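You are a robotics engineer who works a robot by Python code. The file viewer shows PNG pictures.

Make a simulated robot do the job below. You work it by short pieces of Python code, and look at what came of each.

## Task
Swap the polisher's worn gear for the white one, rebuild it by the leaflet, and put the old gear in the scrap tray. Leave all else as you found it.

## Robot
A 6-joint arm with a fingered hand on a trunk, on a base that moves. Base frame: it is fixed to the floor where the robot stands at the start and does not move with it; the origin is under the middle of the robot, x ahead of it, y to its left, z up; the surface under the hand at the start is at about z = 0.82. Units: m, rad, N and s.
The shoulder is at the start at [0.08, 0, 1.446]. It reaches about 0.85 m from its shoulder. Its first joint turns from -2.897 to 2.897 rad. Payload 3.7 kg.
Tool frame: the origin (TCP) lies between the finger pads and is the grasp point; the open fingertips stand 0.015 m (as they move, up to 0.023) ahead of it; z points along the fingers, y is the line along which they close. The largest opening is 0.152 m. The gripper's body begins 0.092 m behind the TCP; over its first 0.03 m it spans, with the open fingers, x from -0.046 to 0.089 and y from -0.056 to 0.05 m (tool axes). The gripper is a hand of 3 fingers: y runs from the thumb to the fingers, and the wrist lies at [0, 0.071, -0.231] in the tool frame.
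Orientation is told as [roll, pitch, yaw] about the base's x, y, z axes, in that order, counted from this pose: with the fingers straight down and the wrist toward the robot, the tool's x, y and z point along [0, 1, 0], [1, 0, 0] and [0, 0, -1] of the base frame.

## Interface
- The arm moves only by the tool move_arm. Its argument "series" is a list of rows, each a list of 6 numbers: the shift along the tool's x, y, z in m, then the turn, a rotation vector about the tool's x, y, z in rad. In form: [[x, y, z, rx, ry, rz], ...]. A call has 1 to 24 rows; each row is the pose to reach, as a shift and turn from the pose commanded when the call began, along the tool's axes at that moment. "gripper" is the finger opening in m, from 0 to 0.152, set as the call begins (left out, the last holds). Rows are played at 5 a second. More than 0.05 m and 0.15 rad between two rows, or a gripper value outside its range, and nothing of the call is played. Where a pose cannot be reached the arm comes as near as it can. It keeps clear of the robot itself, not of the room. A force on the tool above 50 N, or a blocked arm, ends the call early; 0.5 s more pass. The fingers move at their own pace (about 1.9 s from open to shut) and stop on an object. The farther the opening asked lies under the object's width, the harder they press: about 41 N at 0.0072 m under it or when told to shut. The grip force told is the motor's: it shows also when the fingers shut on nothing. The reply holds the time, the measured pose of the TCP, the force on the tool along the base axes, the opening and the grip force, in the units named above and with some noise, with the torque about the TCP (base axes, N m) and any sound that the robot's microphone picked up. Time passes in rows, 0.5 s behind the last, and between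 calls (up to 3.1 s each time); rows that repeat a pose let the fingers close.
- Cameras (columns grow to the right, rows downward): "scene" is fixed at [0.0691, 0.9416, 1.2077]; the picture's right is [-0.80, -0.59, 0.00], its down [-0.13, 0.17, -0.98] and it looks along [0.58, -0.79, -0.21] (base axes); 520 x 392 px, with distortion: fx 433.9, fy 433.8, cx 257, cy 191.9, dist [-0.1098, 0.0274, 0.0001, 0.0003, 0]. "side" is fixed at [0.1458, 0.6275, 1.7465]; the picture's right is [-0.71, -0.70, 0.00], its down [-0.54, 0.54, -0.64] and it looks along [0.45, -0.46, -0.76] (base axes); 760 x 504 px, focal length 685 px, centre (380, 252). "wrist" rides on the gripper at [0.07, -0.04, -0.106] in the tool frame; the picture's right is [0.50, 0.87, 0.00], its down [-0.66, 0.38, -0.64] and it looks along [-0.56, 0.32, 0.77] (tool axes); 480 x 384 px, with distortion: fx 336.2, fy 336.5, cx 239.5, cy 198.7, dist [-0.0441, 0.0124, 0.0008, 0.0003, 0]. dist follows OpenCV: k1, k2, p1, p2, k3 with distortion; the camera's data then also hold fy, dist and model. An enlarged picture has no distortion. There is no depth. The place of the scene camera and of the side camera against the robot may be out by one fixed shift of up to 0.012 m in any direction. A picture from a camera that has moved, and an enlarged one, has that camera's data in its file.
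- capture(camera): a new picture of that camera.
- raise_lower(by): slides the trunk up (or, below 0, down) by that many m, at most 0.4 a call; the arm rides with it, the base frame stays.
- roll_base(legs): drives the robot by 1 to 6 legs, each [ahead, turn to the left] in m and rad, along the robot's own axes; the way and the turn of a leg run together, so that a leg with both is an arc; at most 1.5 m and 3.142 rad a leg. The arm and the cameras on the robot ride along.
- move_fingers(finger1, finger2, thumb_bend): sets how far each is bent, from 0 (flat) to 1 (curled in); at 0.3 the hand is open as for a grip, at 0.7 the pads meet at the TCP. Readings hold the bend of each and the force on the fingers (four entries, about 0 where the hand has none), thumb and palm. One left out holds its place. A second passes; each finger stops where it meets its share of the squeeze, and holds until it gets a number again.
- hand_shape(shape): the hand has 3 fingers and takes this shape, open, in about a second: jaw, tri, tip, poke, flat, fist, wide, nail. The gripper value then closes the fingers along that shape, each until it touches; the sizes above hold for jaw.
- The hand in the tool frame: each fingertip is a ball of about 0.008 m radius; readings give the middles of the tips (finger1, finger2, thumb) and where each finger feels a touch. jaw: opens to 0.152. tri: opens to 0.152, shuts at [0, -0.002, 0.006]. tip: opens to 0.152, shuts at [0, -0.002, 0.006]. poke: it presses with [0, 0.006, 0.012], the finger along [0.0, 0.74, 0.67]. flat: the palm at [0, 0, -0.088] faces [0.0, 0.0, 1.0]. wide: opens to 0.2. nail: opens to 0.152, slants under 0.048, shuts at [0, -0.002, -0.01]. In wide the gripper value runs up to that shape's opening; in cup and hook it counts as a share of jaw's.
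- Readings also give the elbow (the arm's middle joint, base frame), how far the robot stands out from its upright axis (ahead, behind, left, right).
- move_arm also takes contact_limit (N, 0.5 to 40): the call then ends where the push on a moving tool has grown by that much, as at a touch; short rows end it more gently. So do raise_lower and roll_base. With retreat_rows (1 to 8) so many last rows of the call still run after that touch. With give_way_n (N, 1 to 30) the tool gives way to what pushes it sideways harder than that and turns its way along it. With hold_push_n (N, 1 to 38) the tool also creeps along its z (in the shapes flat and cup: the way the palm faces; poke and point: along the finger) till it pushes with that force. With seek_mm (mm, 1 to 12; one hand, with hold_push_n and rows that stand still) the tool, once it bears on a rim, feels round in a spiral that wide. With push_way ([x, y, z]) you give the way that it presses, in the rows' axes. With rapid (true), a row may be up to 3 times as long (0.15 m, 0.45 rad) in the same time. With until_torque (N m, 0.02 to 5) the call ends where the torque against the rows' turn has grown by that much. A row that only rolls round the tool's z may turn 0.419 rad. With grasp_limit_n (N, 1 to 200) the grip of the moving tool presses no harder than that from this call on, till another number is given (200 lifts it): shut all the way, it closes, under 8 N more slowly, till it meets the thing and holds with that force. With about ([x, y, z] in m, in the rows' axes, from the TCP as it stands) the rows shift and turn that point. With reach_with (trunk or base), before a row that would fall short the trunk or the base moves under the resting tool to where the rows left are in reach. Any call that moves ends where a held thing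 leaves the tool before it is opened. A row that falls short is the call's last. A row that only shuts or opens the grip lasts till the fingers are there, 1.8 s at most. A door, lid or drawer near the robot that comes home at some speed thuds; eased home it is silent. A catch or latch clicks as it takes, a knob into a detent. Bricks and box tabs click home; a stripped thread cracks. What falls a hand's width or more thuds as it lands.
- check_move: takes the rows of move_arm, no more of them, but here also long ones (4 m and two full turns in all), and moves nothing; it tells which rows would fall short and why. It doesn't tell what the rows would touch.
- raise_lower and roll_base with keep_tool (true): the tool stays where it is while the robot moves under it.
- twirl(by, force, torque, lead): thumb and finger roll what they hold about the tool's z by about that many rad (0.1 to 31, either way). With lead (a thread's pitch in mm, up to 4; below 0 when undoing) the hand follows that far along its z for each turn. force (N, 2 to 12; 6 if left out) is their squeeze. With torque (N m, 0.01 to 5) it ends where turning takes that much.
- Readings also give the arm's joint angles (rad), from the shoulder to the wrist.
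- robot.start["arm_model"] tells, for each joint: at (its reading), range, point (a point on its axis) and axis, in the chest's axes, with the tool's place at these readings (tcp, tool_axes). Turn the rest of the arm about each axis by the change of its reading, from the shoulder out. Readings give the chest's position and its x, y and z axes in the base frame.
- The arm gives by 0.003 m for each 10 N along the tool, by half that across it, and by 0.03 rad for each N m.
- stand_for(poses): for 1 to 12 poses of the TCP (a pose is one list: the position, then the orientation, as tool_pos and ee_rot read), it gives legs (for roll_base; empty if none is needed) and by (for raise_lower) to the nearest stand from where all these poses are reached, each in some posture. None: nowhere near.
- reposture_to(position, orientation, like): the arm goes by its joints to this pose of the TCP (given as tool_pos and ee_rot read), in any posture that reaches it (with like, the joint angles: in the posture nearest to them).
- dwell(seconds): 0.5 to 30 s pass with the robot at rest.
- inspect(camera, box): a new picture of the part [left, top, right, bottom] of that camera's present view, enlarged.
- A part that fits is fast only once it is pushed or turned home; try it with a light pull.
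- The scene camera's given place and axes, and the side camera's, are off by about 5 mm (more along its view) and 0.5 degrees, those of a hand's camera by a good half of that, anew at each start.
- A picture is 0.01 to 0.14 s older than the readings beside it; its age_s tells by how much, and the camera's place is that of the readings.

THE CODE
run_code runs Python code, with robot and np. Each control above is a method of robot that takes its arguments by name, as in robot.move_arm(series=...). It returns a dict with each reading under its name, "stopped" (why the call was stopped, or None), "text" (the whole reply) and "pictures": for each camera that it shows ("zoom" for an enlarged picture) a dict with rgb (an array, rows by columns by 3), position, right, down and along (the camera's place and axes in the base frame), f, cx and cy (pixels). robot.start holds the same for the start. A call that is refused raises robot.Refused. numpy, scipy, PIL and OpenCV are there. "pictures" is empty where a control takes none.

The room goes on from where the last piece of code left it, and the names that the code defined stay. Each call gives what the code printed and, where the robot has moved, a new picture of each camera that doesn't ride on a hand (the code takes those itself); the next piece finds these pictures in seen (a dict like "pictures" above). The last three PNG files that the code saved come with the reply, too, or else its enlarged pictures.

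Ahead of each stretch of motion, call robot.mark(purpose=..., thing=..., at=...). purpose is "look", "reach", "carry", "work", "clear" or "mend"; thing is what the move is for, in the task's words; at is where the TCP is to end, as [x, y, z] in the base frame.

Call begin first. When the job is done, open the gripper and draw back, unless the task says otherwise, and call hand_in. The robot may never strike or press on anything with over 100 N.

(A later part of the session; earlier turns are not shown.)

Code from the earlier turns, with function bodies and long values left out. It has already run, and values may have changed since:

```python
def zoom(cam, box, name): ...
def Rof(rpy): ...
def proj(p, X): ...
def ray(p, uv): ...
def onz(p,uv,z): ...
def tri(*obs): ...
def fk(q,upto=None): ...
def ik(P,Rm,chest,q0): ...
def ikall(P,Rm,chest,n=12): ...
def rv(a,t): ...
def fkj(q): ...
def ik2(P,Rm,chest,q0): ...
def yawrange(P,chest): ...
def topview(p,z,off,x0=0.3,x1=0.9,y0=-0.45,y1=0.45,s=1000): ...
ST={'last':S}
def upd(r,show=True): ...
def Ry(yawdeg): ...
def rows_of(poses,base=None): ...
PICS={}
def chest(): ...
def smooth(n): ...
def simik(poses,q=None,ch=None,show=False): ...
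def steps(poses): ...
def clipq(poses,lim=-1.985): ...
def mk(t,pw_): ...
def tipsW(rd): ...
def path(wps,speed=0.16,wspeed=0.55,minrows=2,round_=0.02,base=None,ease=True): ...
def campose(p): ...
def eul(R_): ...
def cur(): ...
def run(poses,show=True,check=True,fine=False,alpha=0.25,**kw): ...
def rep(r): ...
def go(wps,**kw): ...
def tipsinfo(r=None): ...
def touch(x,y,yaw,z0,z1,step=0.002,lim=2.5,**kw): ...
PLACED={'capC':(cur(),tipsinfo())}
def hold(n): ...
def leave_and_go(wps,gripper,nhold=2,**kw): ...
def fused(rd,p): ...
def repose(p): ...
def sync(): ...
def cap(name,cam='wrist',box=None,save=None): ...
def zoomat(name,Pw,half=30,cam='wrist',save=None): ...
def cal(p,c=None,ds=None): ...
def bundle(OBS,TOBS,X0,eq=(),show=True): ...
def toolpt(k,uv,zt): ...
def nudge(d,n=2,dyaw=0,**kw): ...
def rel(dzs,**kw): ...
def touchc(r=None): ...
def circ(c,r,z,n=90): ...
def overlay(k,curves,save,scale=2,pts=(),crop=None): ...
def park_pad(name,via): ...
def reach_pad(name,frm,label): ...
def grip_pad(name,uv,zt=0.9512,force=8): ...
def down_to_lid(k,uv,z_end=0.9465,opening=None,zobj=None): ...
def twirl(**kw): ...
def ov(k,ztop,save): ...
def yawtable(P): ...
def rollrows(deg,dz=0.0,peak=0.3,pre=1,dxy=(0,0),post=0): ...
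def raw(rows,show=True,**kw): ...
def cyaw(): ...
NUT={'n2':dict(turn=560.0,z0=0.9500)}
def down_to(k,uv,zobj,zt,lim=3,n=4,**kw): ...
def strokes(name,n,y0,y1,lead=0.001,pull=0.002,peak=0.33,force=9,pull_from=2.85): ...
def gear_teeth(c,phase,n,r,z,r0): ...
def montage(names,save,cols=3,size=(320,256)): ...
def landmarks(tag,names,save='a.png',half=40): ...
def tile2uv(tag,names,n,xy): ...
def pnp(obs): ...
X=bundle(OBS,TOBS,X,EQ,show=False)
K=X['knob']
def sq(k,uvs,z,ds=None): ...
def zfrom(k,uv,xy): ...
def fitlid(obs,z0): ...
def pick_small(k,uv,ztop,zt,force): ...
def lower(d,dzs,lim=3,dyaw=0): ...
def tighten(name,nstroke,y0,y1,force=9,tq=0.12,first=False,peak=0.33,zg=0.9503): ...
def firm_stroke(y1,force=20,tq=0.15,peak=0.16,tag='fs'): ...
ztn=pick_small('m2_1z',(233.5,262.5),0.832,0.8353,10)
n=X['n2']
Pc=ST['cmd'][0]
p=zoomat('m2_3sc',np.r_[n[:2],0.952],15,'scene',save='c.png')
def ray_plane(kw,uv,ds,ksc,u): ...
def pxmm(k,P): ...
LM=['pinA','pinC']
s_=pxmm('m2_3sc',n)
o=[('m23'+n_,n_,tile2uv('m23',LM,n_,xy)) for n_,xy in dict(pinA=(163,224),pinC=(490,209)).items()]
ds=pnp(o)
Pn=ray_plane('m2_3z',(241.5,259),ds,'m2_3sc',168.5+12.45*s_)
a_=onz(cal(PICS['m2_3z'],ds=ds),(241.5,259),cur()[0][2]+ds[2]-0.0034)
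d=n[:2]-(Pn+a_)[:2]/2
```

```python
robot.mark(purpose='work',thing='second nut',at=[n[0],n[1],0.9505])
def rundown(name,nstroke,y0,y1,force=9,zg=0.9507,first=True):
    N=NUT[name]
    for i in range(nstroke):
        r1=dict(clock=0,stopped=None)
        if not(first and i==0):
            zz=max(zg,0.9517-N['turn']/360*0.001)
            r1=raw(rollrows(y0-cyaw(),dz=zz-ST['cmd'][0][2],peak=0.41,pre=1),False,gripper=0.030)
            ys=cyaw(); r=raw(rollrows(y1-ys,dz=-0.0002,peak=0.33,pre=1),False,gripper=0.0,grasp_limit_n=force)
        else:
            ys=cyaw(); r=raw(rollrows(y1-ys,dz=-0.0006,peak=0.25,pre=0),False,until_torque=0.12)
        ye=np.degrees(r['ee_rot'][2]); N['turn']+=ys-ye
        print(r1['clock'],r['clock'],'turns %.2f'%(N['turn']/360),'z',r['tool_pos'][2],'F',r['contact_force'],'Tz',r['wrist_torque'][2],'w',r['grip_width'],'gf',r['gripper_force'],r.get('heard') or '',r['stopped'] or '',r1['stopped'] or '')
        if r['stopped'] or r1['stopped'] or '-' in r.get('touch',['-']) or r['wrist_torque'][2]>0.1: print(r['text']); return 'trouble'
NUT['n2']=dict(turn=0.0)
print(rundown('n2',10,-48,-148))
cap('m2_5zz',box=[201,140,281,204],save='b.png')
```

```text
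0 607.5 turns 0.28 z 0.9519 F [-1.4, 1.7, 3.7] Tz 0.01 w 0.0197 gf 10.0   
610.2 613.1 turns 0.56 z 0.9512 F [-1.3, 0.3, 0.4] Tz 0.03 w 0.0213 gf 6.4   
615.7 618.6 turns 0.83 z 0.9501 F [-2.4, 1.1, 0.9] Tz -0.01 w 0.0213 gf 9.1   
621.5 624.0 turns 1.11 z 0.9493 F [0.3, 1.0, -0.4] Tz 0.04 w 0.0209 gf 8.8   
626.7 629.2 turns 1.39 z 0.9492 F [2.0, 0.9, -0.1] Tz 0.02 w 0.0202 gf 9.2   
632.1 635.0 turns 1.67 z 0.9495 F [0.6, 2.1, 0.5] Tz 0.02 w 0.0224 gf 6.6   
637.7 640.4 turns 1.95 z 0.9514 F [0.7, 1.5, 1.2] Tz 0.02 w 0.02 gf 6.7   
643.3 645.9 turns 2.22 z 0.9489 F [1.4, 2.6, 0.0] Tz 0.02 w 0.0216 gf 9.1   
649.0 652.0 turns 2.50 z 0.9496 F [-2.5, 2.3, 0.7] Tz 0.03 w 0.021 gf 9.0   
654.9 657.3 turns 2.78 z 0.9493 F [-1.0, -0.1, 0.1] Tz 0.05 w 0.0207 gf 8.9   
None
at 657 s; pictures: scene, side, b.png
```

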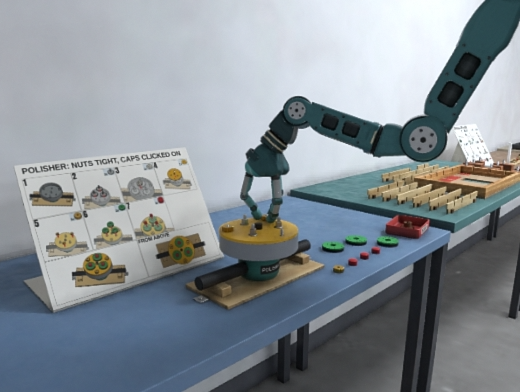

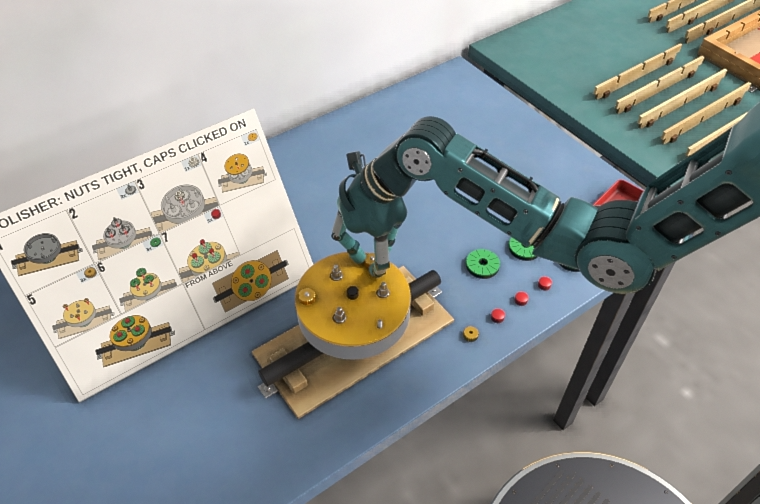

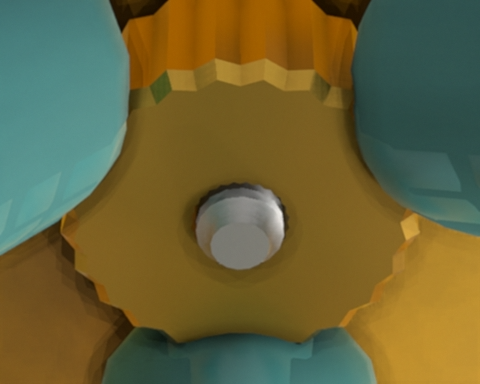

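```python
def finish(name,y0,y1,tag,nmax=2,force=15,tq=0.14,zg=0.9500):
    for i in range(nmax):
        raw(rollrows(y0-cyaw(),dz=zg-ST['cmd'][0][2],peak=0.41),False,gripper=0.030)
        r=firm_stroke(y1,force=force,tq=tq,peak=0.16,tag=tag+str(i))
        if r['stopped']: break
    montage([tag+str(k)+s for k in range(i+1) for s in 'ab'],'a.png',cols=2,size=(480,384))
    return r
r=finish('n2',-48,-148,'g')
```

```text
grip 0.0314 14.9 [35.4, 3.9, 0.0, 0.0, 19.4, 0.1] [[0.0283, 0.0105, 0.0169], [-0.0026, -0.0015, 0.0066], [0.0014, -0.0232, 0.008]] z 0.9498 [6.73, -17.78, 2.09]
  turn -48 -147 T [0.0, 0.05, 0.01] F [-6.2, -2.1, 10.4] 15.1 [9.4, 10.8, 0.0, 0.0, 15.3, 0.0] [[0.0104, 0.0052, 0.0108], [-0.0102, 0.0024, 0.01], [0.0025, -0.0151, 0.0114]] z 0.9541 None None
  grip 0.0269 14.9 [10.0, 6.3, 0.1, 0.1, 7.4, 0.0] [[0.0097, 0.0061, 0.0096], [-0.0091, 0.0035, 0.0094], [0.0017, -0.0146, 0.0097]] z 0.9534 [2.92, -5.93, 8.62]
  turn -48 -148 T [-0.02, 0.01, 0.04] F [-2.6, -0.2, 10.2] 15.5 [12.6, 10.1, 0.0, 0.0, 10.1, 0.0] [[0.0106, 0.0065, 0.0103], [-0.0103, 0.0027, 0.0102], [0.0018, -0.0141, 0.0105]] z 0.9536 None None
at 672 s; pictures: scene, side, a.png
```

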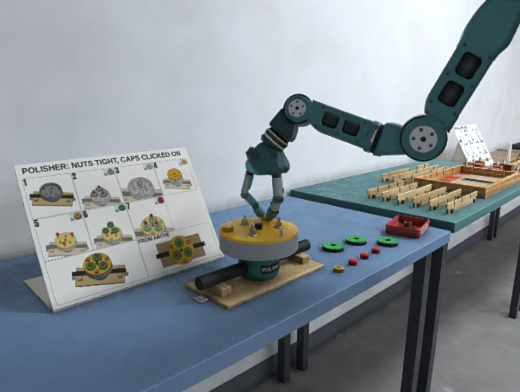

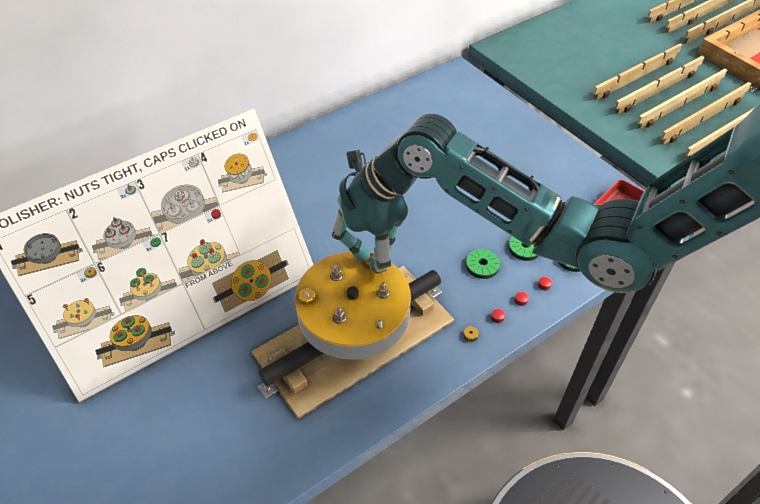

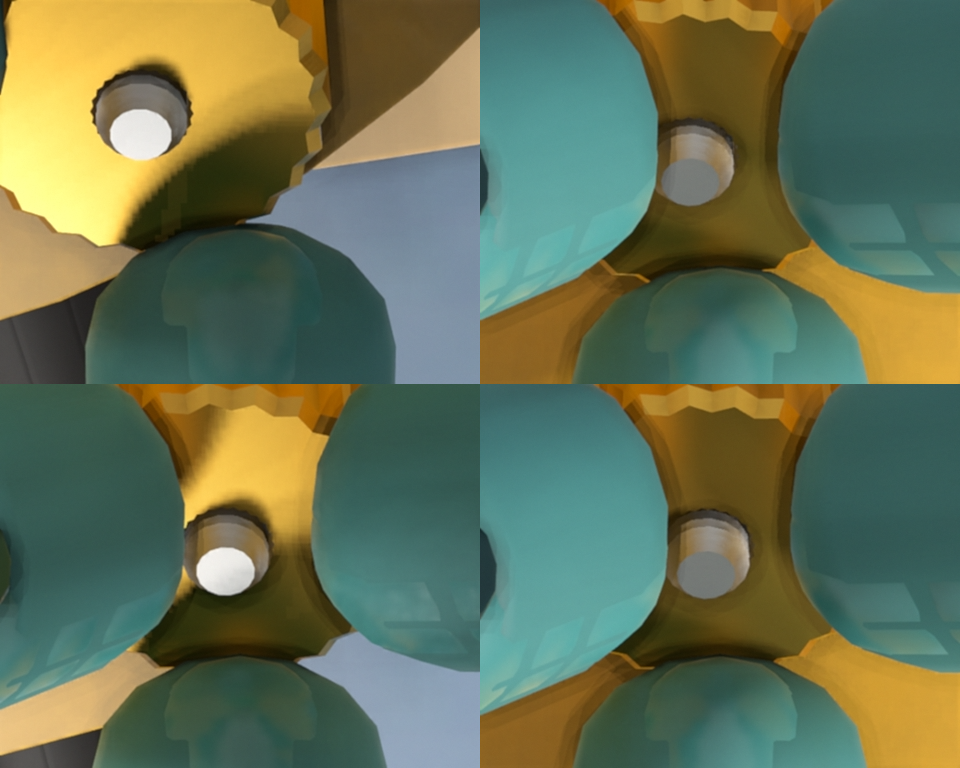

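```python
robot.mark(purpose='mend',thing='second nut',at=[n[0],n[1],0.951])
print(ST['cmd'][0])
r=raw(rollrows(-50-cyaw(),dz=0.9512-ST['cmd'][0][2],peak=0.35,pre=2),gripper=0.032)
p=cap('m2_6zz',box=[201,140,281,204],save='b.png'); print(proj(cal(p),n))
zoomat('chk5_sd',np.r_[K[:2],0.93],70,'side'); overlay('chk5_sd',[circ(K,0.0855,0.9355)],'a.png',scale=1,pts=[X['pinA'],X['pinB'],X['pinC'],X['n1'],X['n3']])
```

```text
[0.6261 0.1557 0.9498]
t 675.8 pos [0.6256 0.155  0.9507] rot [  0.4  -0.3 -49.7] F [0.2, 0.2, -0.2] T [0.03, 0.01, -0.02] w 0.0314 gf 0.0 ff [0.0, 0.0, 0.1] h 1.4458
[232.2887 218.0349]
at 676 s; pictures: scene, side, b.png, a.png
```

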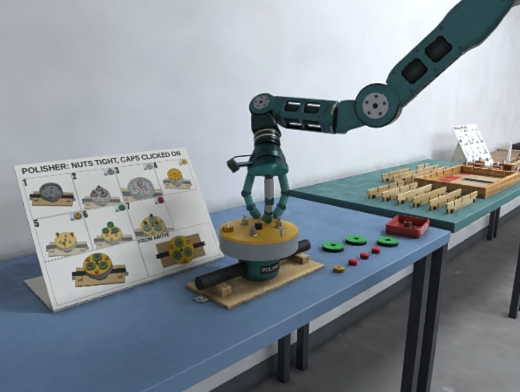

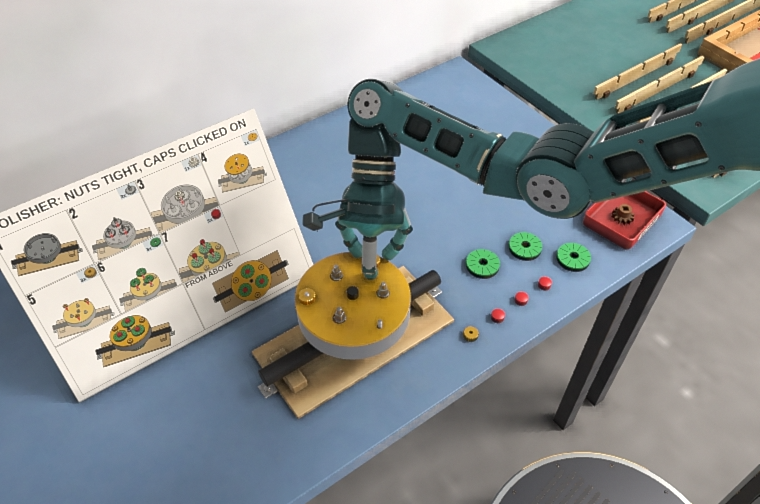

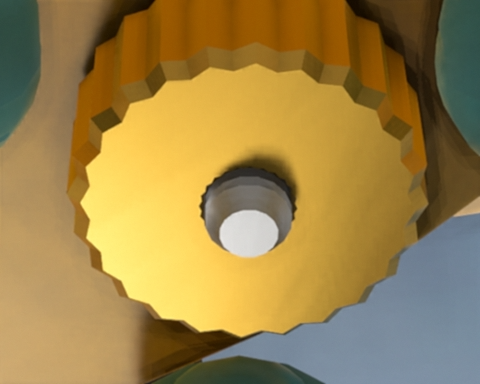

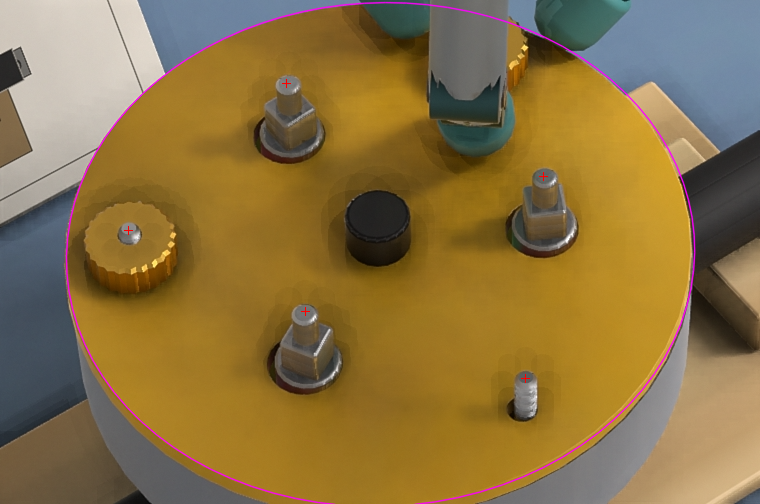

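```python
robot.mark(purpose='work',thing='second nut',at=[n[0],n[1],0.9507])
def firm_stroke(y1,force=15,tq=0.14,peak=0.16,tag='fs'):
    r=raw([[0.0]*6]*2,False,gripper=0.0,grasp_limit_n=force)
    print('  grip',r['grip_width'],r['gripper_force'],r['finger forces'],r['touch'],'z',r['tool_pos'][2],r.get('mean force'))
    cap(tag+'a',box=[201,140,281,204]); ys=cyaw()
    assert np.linalg.norm(r['mean force'])<5 and '-' not in r['touch'], 'bad grip'
    r=raw(rollrows(y1-ys,dz=-0.0002,peak=peak,pre=0),False,until_torque=tq)
    print('  turn',round(ys),round(np.degrees(r['ee_rot'][2])),'T',r['wrist_torque'],'F',r['contact_force'],r['gripper_force'],r['finger forces'],r['touch'],'z',r['tool_pos'][2],r.get('heard'),r['stopped'])
    cap(tag+'b',box=[201,140,281,204])
    return r
r=firm_stroke(-148,force=15,tq=0.14,tag='h0')
montage(['h0a','h0b'],'a.png',cols=2,size=(480,384))
```

```text
grip 0.0186 15.0 [11.8, 11.9, 0.0, 0.0, 11.6, 0.1] [[0.0113, 0.0061, 0.0048], [-0.0083, 0.0058, 0.005], [-0.0007, -0.012, 0.0048]] z 0.949 [-0.03, -0.13, 0.0]
  turn -50 -76 T [0.01, 0.02, 0.11] F [-1.1, -0.5, 0.1] 15.1 [12.0, 12.5, 0.0, 0.1, 12.0, 0.0] [[0.0112, 0.0068, 0.0051], [-0.0099, 0.0048, 0.0055], [0.0003, -0.0119, 0.0047]] z 0.9489 None stopped in row 6: the torque grew by the amount asked; the commanded pose is now the measured one
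at 680 s; pictures: scene, side, a.png
```

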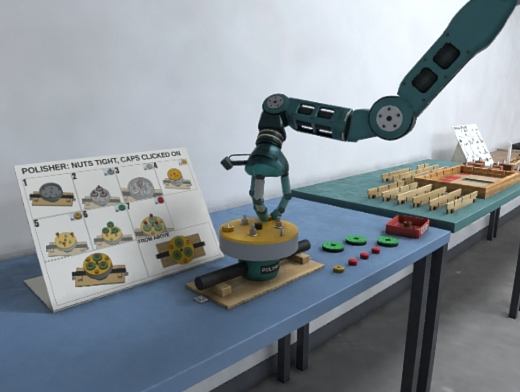

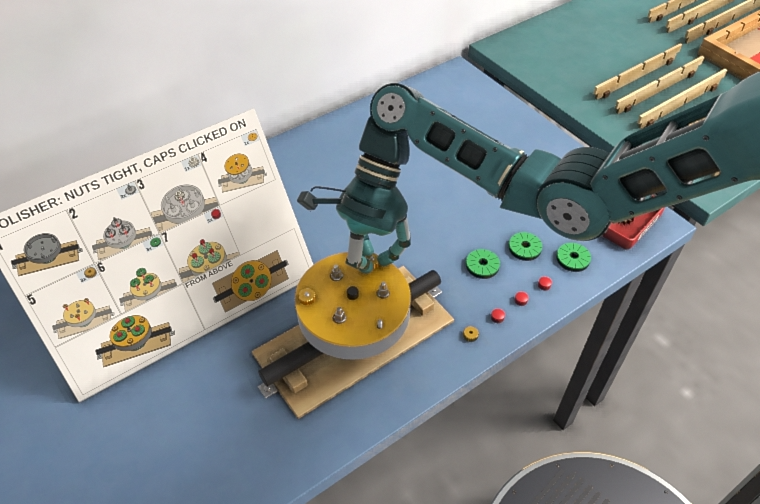

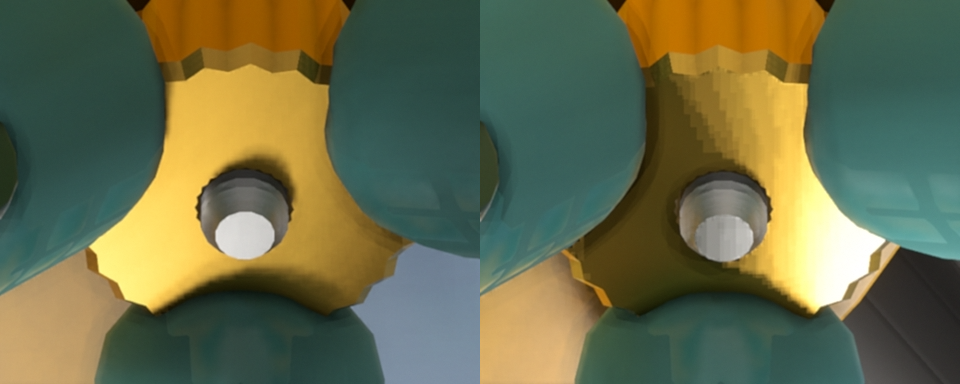

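```python
rows=[[0,0,0,0,0,float(np.radians(a_))] for a_ in (2,4,6,8,10)]
r=raw(rows,until_torque=0.09)
cap('h0c',box=[201,140,281,204]); montage(['h0b','h0c'],'a.png',cols=2,size=(480,384))
```

```text
t 681.4 pos [0.6257 0.1551 0.949 ] rot [ -0.3   0.  -81.5] F [-0.9, 0.0, 1.0] T [0.01, 0.05, 0.15] w 0.0185 gf 15.0 ff [12.7, 12.9, 0.1] h 1.4458
    ['touch: [[0.0111, 0.0064, 0.0048], [-0.0107, 0.005, 0.005], [0.0, -0.0129, 0.0055]]', 'stopped in row 4: the torque grew by the amount asked; the commanded pose is now the measured one']
at 681 s; pictures: scene, side, a.png
```

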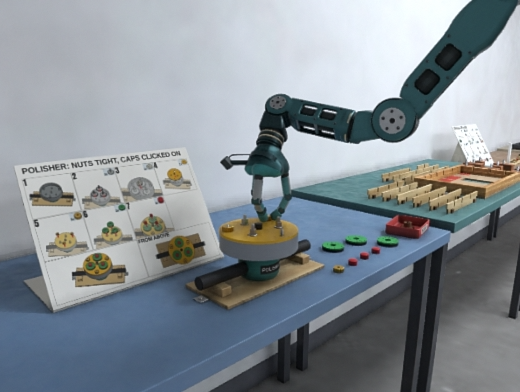

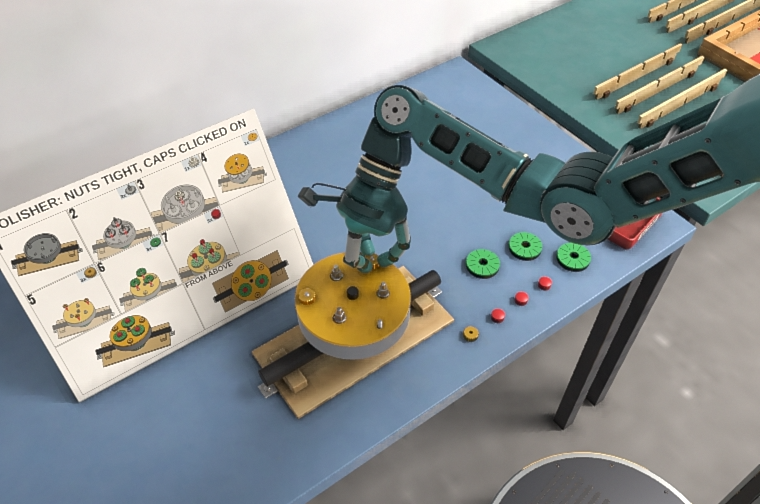

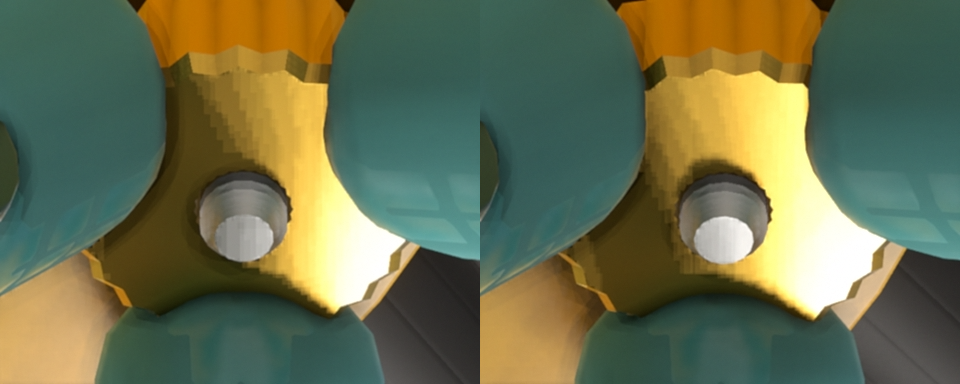

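```python
x,y=PLACED['n3'][1][3][:2]; print(x,y)
robot.mark(purpose='reach',thing='third nut',at=[x,y,0.836])
Pc,Rc=ST['cmd']; Pc=Pc+[0,0,0.0012]
ps=path([((Pc[0],Pc[1],0.99),-88),((x+0.01,y,0.985),-120),((x,y,0.90),-129),((x,y,0.851),-129)],base=(Pc,Rc),round_=[0.015,0.04,0.03],speed=0.16)
r=run([(Pc,Rc)]*2+ps,gripper=0.033)
p=cap('m3_1z',box=[180,100,300,196],save='b.png'); print(proj(cal(p),np.array([x,y,0.832])))
```

```text
0.472140770135823 0.08440959931347611
t 684.7 pos [0.4711 0.0849 0.8507] rot [  -0.2   -0.  -129.1] F [0.0, 0.7, 0.0] T [0.01, 0.03, -0.03] w 0.0333 gf 0.1 ff [0.0, 0.1, 0.1] h 1.4458
[246.72   213.6287]
at 685 s; pictures: scene, side, b.png
```

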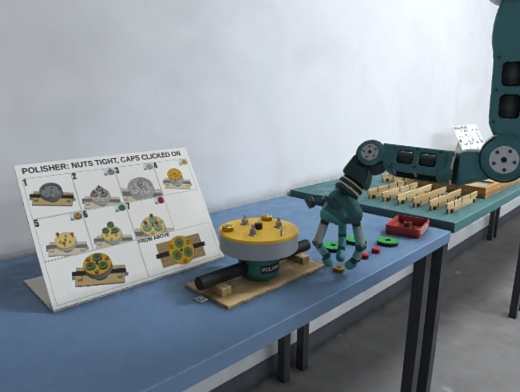

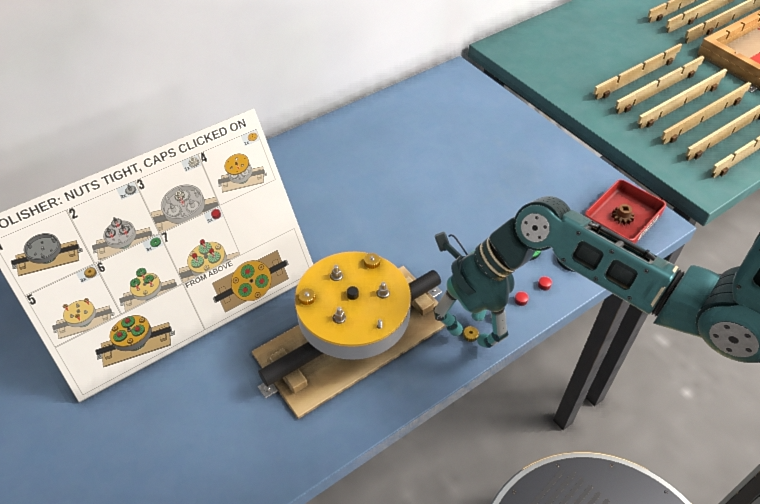

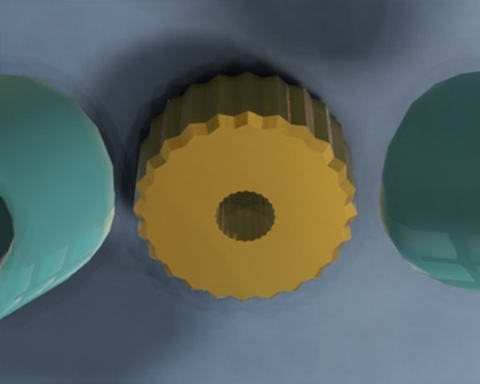

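```python
ztn=pick_small('m3_1z',(245.5,216),0.832,0.8362,10); print(ztn)
n=X['n3']
robot.mark(purpose='carry',thing='third nut',at=[n[0],n[1],0.953])
Pc=ST['cmd'][0]
r=go([((Pc[0],Pc[1],0.93),-122),((0.485,0.12,0.982),-100),((n[0],n[1],0.982),-63),((n[0],n[1],0.967),-56)],round_=[0.03,0.03,0.012],speed=0.15)
print(touchc()); cap('m3_3',save='a.png'); cap('m3_3z',box=[201,120,281,204],save='b.png')
p=zoomat('m3_3sc',np.r_[n[:2],0.952],15,'scene',save='c.png'); print(proj(cal(p),n))
```

```text
[ 0.0007 -0.0003 -0.0145]
t 686.0 pos [0.472  0.0846 0.8365] rot [  -0.1    0.1 -129.1] F [0.1, 0.9, 0.8] T [0.01, 0.01, -0.01] w 0.0333 gf 0.1 ff [0.0, 0.0, 0.1] h 1.4458
t 688.1 pos [0.4722 0.0846 0.8363] rot [  -0.1    0.1 -129.1] F [-1.2, -0.2, 0.8] T [-0.02, 0.02, 0.0] w 0.0205 gf 8.4 ff [8.3, 8.3, 0.0] h 1.4458
    ['mean force: [0.07, 0.13, 0.43]', 'touch: [[0.0106, 0.0061, 0.0064], [-0.0096, 0.006, 0.0061], [0.0001, -0.011, 0.0062]]']
(array([0.0006, 0.0009]), np.float64(0.0177), array([0.0052, 0.0064, 0.0057]), array([0.4721, 0.0835, 0.8306])) (array([0.0005, 0.0005]), np.float64(0.0115), array([0.0064, 0.0061, 0.0062]))
-0.004319849648273255
t 691.9 pos [0.5356 0.2306 0.9666] rot [ -0.   -0.2 -56.2] F [0.2, -1.1, -0.8] T [-0.02, -0.01, -0.01] w 0.0205 gf 6.7 ff [5.8, 5.6, 0.0] h 1.4458
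    ['touch: [[0.0113, 0.0056, 0.0069], [-0.0101, 0.0061, 0.007], [0.0, -0.0107, 0.0074]]']
(array([0.0005, 0.001 ]), np.float64(0.0117), array([0.0069, 0.007 , 0.0074]))
[258.1644 214.1694]
at 692 s; pictures: scene, side, a.png, b.png, c.png
```

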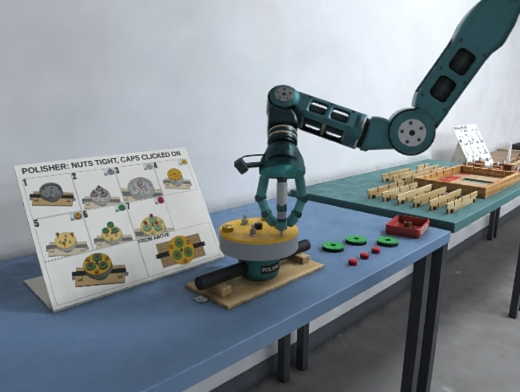

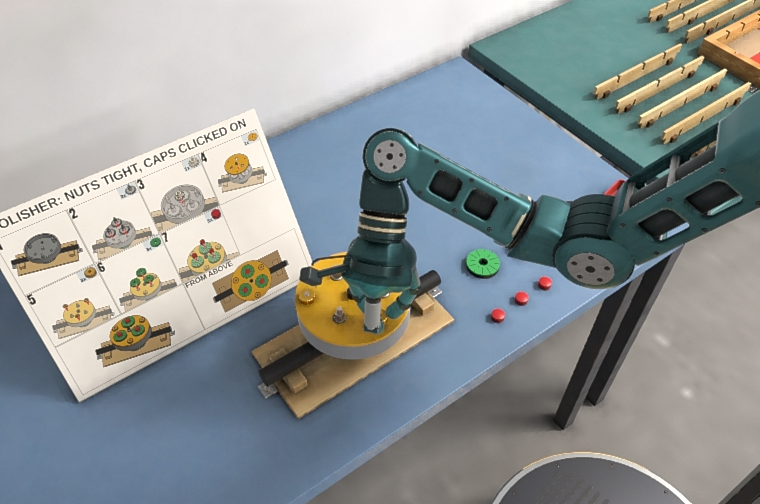

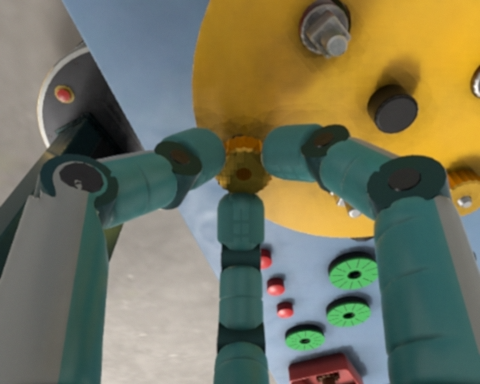

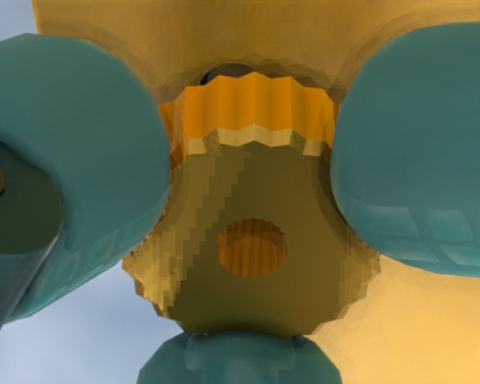

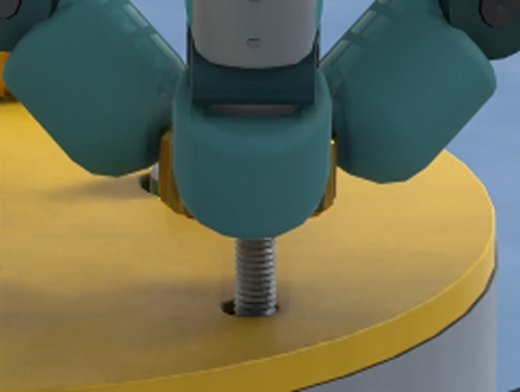

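```python
LM=['pinB','n2']; landmarks('m33',LM,save='a.png')
```

```text
pinB pred in tile [161.1 160.1]
n2 pred in tile [160.9 160.6]
at 692 s; pictures: a.png
```

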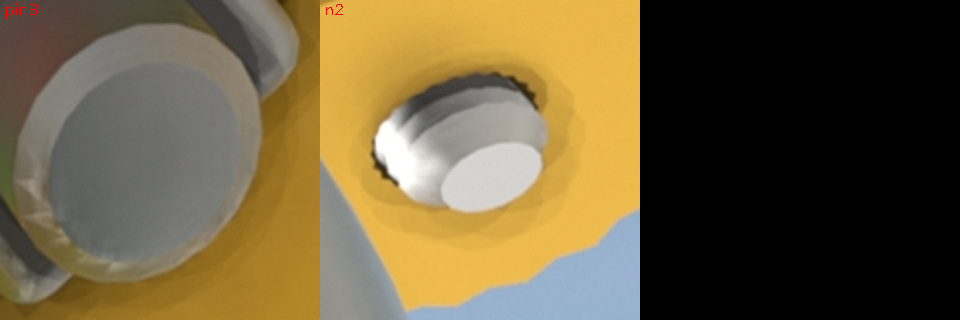

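```python
o=[('m33'+n_,n_,tile2uv('m33',LM,n_,xy)) for n_,xy in dict(pinB=(143,162),n2=(491,177)).items()]
ds=pnp(o)
Pn=ray_plane('m3_3z',(252.5,248),ds,'m3_3sc',247.5+2); print(Pn-n, 'top below TCP',cur()[0][2]+ds[2]-Pn[2])
a_=onz(cal(PICS['m3_3z'],ds=ds),(252.5,248),cur()[0][2]+ds[2]-0.0043); print(a_-n)
d=n[:2]-(0.7*Pn+0.3*a_)[:2]; print(d)
r=lower(d,np.arange(0.0003,0.018,0.0012),lim=3)
cap('m3_4zz',box=[201,140,281,204],save='b.png')
```

```text
ds [ 0.45 -0.62 -1.45] res mm [ 0.27 -0.01 -0.22 -0.02]
[ 0.002  -0.0006  0.0117] top below TCP 0.004584406700891774
[ 0.0021 -0.0004  0.0119]
[-0.002   0.0006]
t 695.1 pos [0.5339 0.2307 0.9548] rot [  0.1  -0.2 -56.3] F [0.7, -0.8, 0.8] T [0.01, 0.01, 0.02] w 0.0205 gf 8.6 ff [7.1, 7.2, 0.1] h 1.4458
    ['touch: [[0.0105, 0.0063, 0.0074], [-0.0102, 0.0069, 0.0071], [0.0002, -0.0106, 0.007]]', "stopped in row 14: the force on the tool changed by as much as was asked; the commanded pose now lies on the row's line, as far along as the tool got"]
at 695 s; pictures: scene, side, b.png
```

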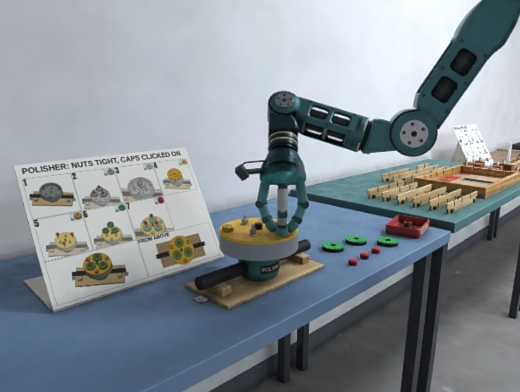

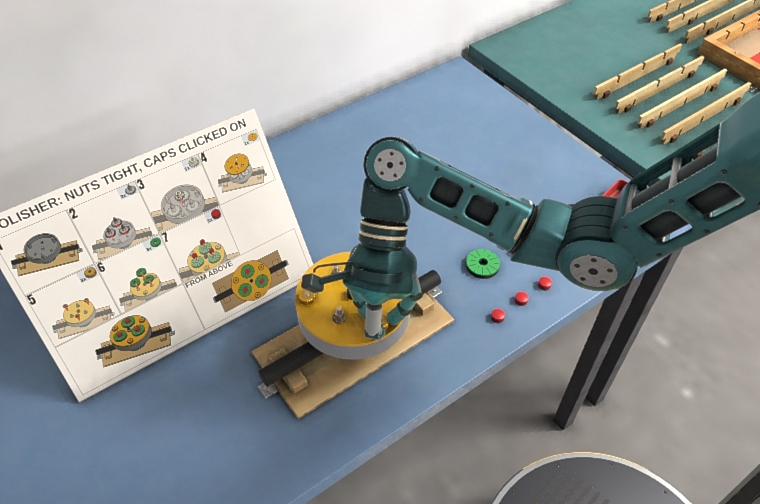

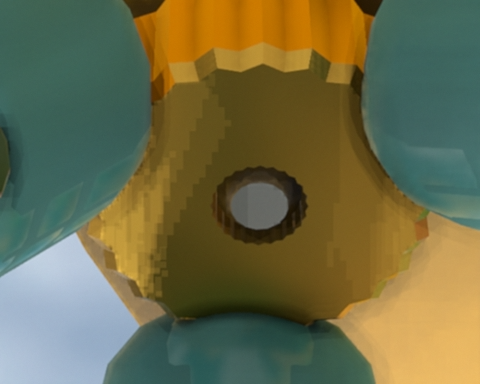

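```python
robot.mark(purpose='work',thing='third nut',at=[n[0],n[1],0.9507])
NUT['n3']=dict(turn=0.0)
ys=cyaw(); Pc=ST['cmd'][0]
r=raw(rollrows(-136-ys,dz=-0.0008,dxy=(0.5349-Pc[0],0.2306-Pc[1]),peak=0.25,pre=0),until_torque=0.12)
NUT['n3']['turn']+=ys+136
assert not r['stopped']
print(rundown('n3',10,-45,-136,first=False,zg=0.9509))
cap('m3_5zz',box=[201,140,281,204],save='b.png')
```

```text
t 697.2 pos [0.5351 0.2314 0.955 ] rot [   0.2    0.1 -136. ] F [1.2, 0.4, 2.1] T [0.0, -0.01, 0.03] w 0.0204 gf 9.8 ff [9.3, 8.3, 0.0] h 1.4458
    ['touch: [[0.0113, 0.0059, 0.0072], [-0.0099, 0.0063, 0.0071], [-0.0006, -0.0109, 0.0068]]']
700.0 702.8 turns 0.47 z 0.951 F [1.5, -0.2, 0.1] Tz 0.02 w 0.0209 gf 8.8   
705.3 707.9 turns 0.73 z 0.9504 F [2.7, -0.5, -0.3] Tz 0.03 w 0.0188 gf 8.9   
710.4 712.9 turns 0.98 z 0.95 F [1.4, -2.2, -0.7] Tz 0.08 w 0.0195 gf 8.6   
715.5 718.0 turns 1.23 z 0.9509 F [1.6, -0.6, -0.5] Tz 0.06 w 0.0175 gf 9.1   
720.6 723.5 turns 1.49 z 0.9499 F [2.7, -1.0, -0.9] Tz 0.07 w 0.0208 gf 9.2   
726.0 728.7 turns 1.74 z 0.9502 F [2.4, -1.3, 0.7] Tz 0.06 w 0.0178 gf 8.8   
731.3 733.7 turns 1.99 z 0.95 F [-0.5, -0.9, -0.2] Tz 0.01 w 0.0162 gf 9.4   
736.5 738.9 turns 2.24 z 0.9487 F [1.3, -1.3, -0.1] Tz 0.02 w 0.0206 gf 9.1   
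741.4 744.0 turns 2.50 z 0.9499 F [1.2, -3.2, 0.9] Tz 0.03 w 0.0141 gf 9.1   
746.6 749.3 turns 2.75 z 0.95 F [-0.2, -2.4, -0.1] Tz 0.02 w 0.0211 gf 9.0   
None
at 749 s; pictures: scene, side, b.png
```

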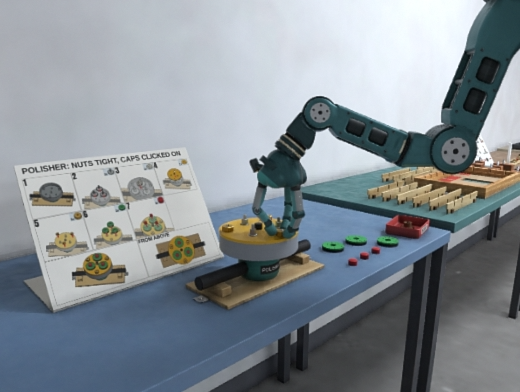

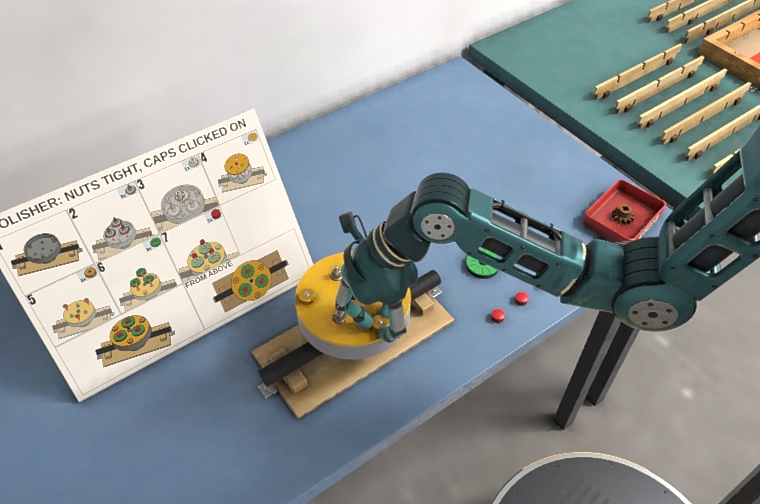

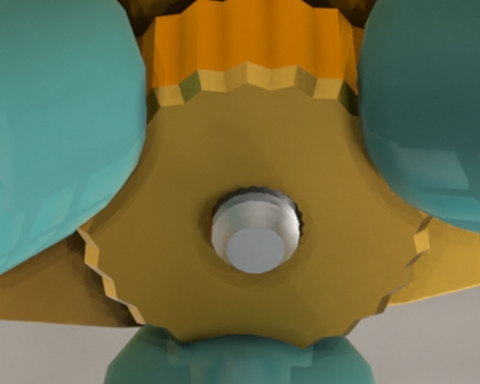

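```python
r=raw(rollrows(-46-cyaw(),dz=0.9512-ST['cmd'][0][2],dxy=(0.0002,-0.0008),peak=0.38),gripper=0.031)
r=firm_stroke(-136,force=15,tq=0.17,tag='i0'); tags=['i0a','i0b']
if not r['stopped']:
    r=raw(rollrows(-46-cyaw(),dz=0.9512-ST['cmd'][0][2],peak=0.38),gripper=0.031)
    r=firm_stroke(-136,force=15,tq=0.17,tag='i1'); tags+=['i1a','i1b']
montage(tags,'a.png',cols=2,size=(480,384))
```

```text
t 752.2 pos [0.5346 0.2305 0.9512] rot [  0.    0.  -45.8] F [-0.1, -0.5, 0.3] T [0.01, 0.0, 0.01] w 0.0321 gf 0.0 ff [0.0, 0.0, 0.0] h 1.4461
  grip 0.0212 10.6 [9.2, 9.6, 0.0, 0.0, 8.1, 0.1] [[0.0097, 0.0057, 0.0047], [-0.0104, 0.0067, 0.0062], [0.0006, -0.0111, 0.0053]] z 0.9513 [-0.19, -0.12, 0.3]
  turn -46 -136 T [-0.02, 0.02, 0.03] F [0.9, -1.7, -0.3] 10.4 [10.3, 10.1, 0.1, 0.1, 8.8, 0.0] [[0.0108, 0.0056, 0.0054], [-0.0103, 0.0052, 0.0061], [-0.0007, -0.0108, 0.0049]] z 0.9504 None None
t 759.6 pos [0.5345 0.2305 0.9515] rot [  0.2   0.2 -45.8] F [0.5, 0.2, -0.1] T [0.03, -0.03, 0.03] w 0.0314 gf 0.0 ff [0.0, 0.0, 0.0] h 1.4461
  grip 0.0209 10.5 [8.7, 9.6, 0.0, 0.1, 7.9, 0.0] [[0.0101, 0.0052, 0.0061], [-0.0106, 0.0053, 0.0061], [-0.0002, -0.0127, 0.0065]] z 0.951 [0.13, -0.28, 0.23]
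  turn -46 -132 T [0.01, -0.01, 0.14] F [-0.3, -0.1, -0.7] 14.7 [13.4, 13.4, 0.0, 0.0, 12.5, 0.0] [[0.0095, 0.0071, 0.0058], [-0.0102, 0.0052, 0.0053], [0.0001, -0.0125, 0.0061]] z 0.9511 None stopped in row 15: the torque grew by the amount asked; the commanded pose is now the measured one
at 765 s; pictures: scene, side, a.png
```

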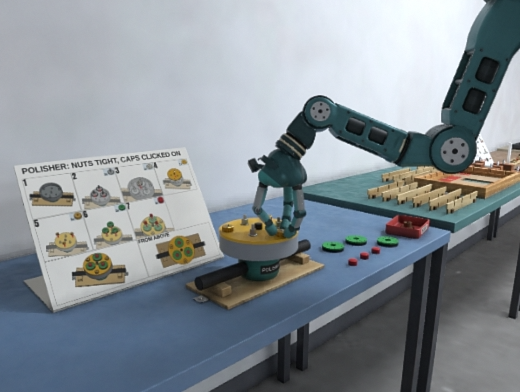

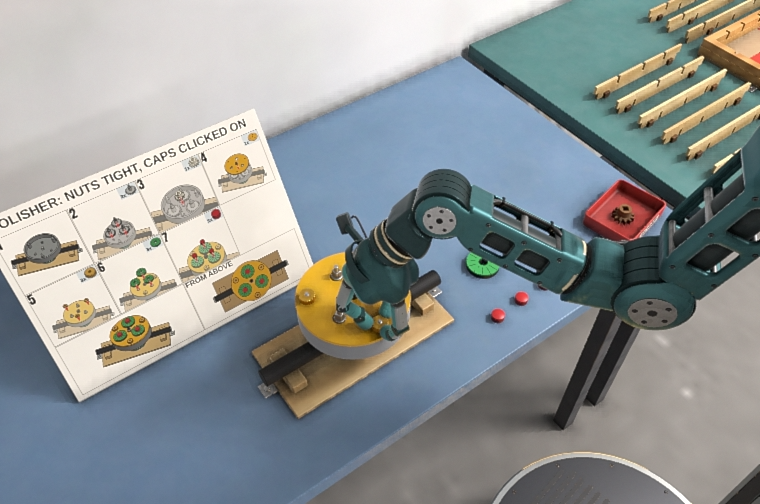

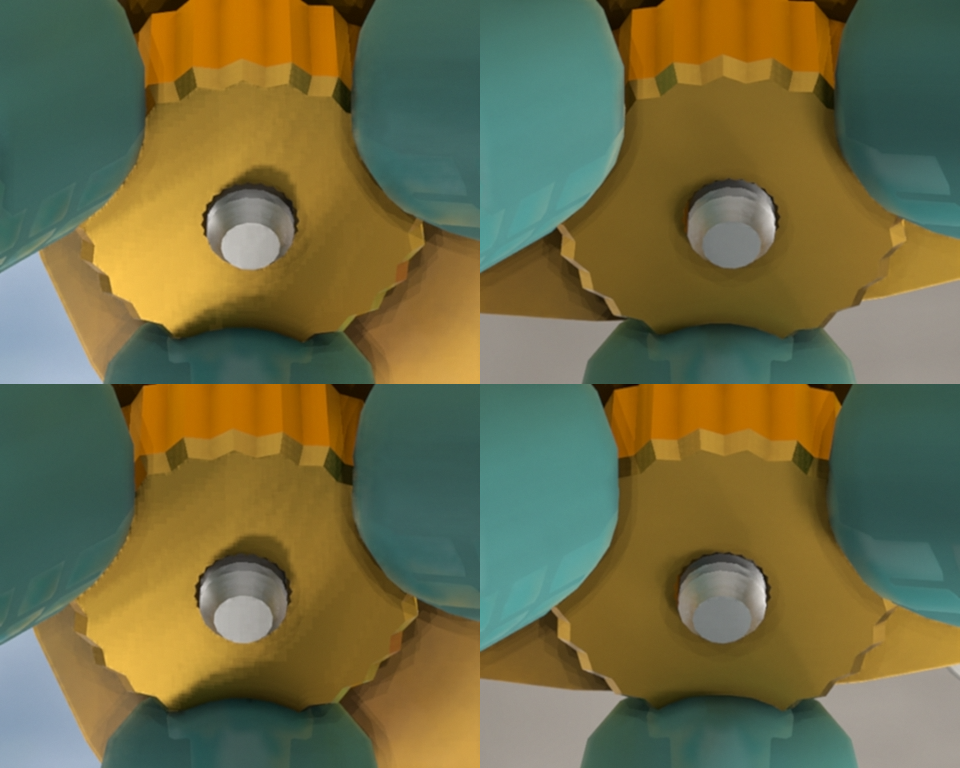

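```python
n=X['n1']
robot.mark(purpose='reach',thing='first nut',at=[n[0],n[1],0.951])
Pc,Rc=ST['cmd']; Pc=Pc+[0,0,0.0003]
ps=path([((Pc[0],Pc[1],0.985),-125),((n[0]-0.0003,n[1]+0.0006,0.985),-88),((n[0]-0.0003,n[1]+0.0006,0.9515),-85)],base=(Pc,Rc),round_=[0.012,0.012],speed=0.13)
r=run([(Pc,Rc)]*2+ps,gripper=0.032)
p=cap('m1_12zz',box=[201,140,281,204],save='a.png'); print(proj(cal(p),n))
zoomat('chk6_sd',np.r_[K[:2],0.93],70,'side',save='b.png')
```

```text
t 768.1 pos [0.6442 0.2716 0.9507] rot [ -0.   -0.2 -85.1] F [-0.7, 0.4, 1.1] T [0.03, -0.01, 0.04] w 0.0316 gf 0.1 ff [0.0, 0.0, 0.0] h 1.4461
[241.6607 225.9783]
at 768 s; pictures: scene, side, a.png, b.png
```

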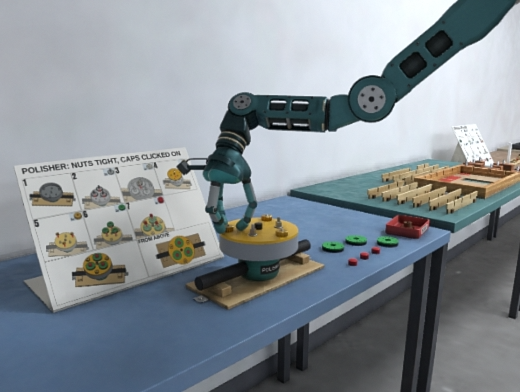

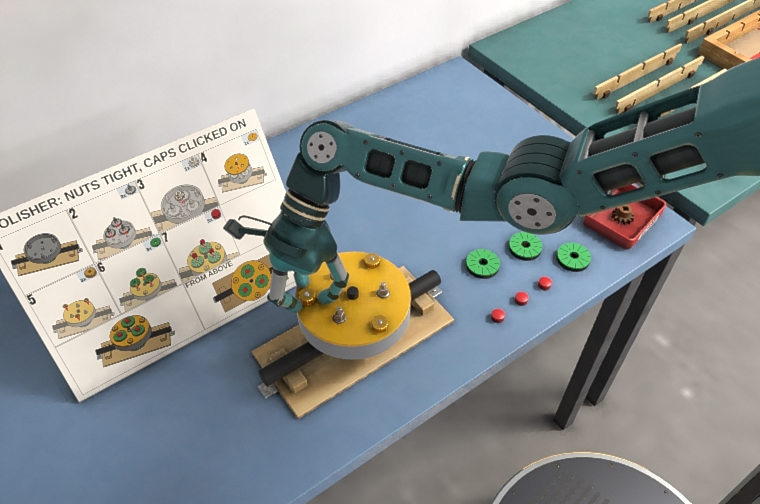

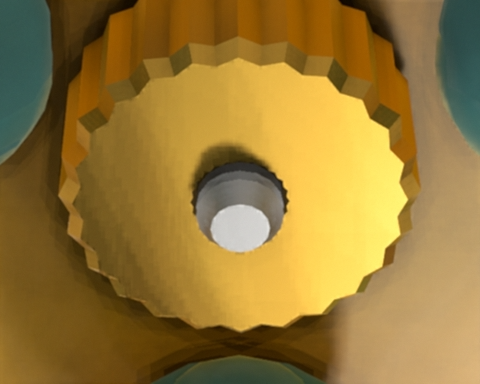

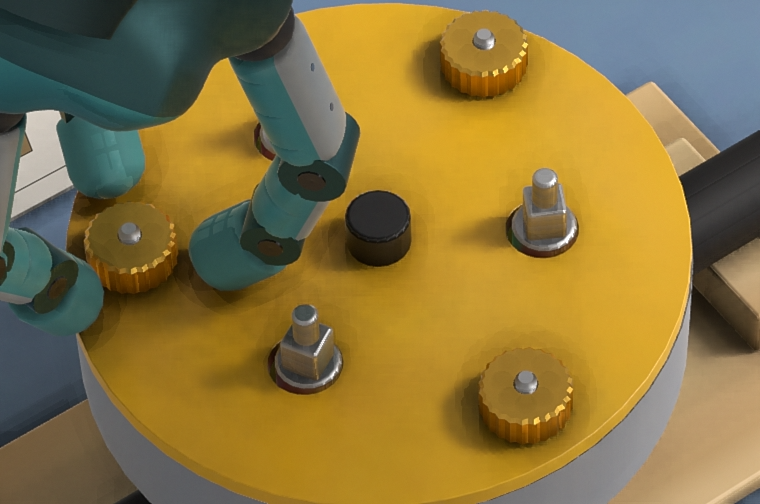

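```python
robot.mark(purpose='work',thing='first nut',at=[n[0],n[1],0.951])
r=firm_stroke(-138,force=15,tq=0.17,peak=0.1,tag='j0')
montage(['j0a','j0b'],'a.png',cols=2,size=(480,384))
```

```text
grip 0.0201 10.8 [9.7, 8.7, 0.0, 0.0, 9.5, 0.0] [[0.012, 0.0054, 0.0058], [-0.0092, 0.006, 0.0062], [0.001, -0.012, 0.0068]] z 0.9503 [-0.03, 0.0, 0.16]
  turn -85 -106 T [-0.01, 0.01, 0.07] F [-3.9, -2.1, 0.4] 15.1 [12.9, 13.1, 0.1, 0.0, 13.8, 0.0] [[0.0084, 0.0067, 0.0117], [-0.0122, 0.0033, 0.0136], [0.0006, -0.0121, 0.0115]] z 0.9559 None stopped in row 7: the torque grew by the amount asked; the commanded pose is now the measured one
at 771 s; pictures: scene, side, a.png
```

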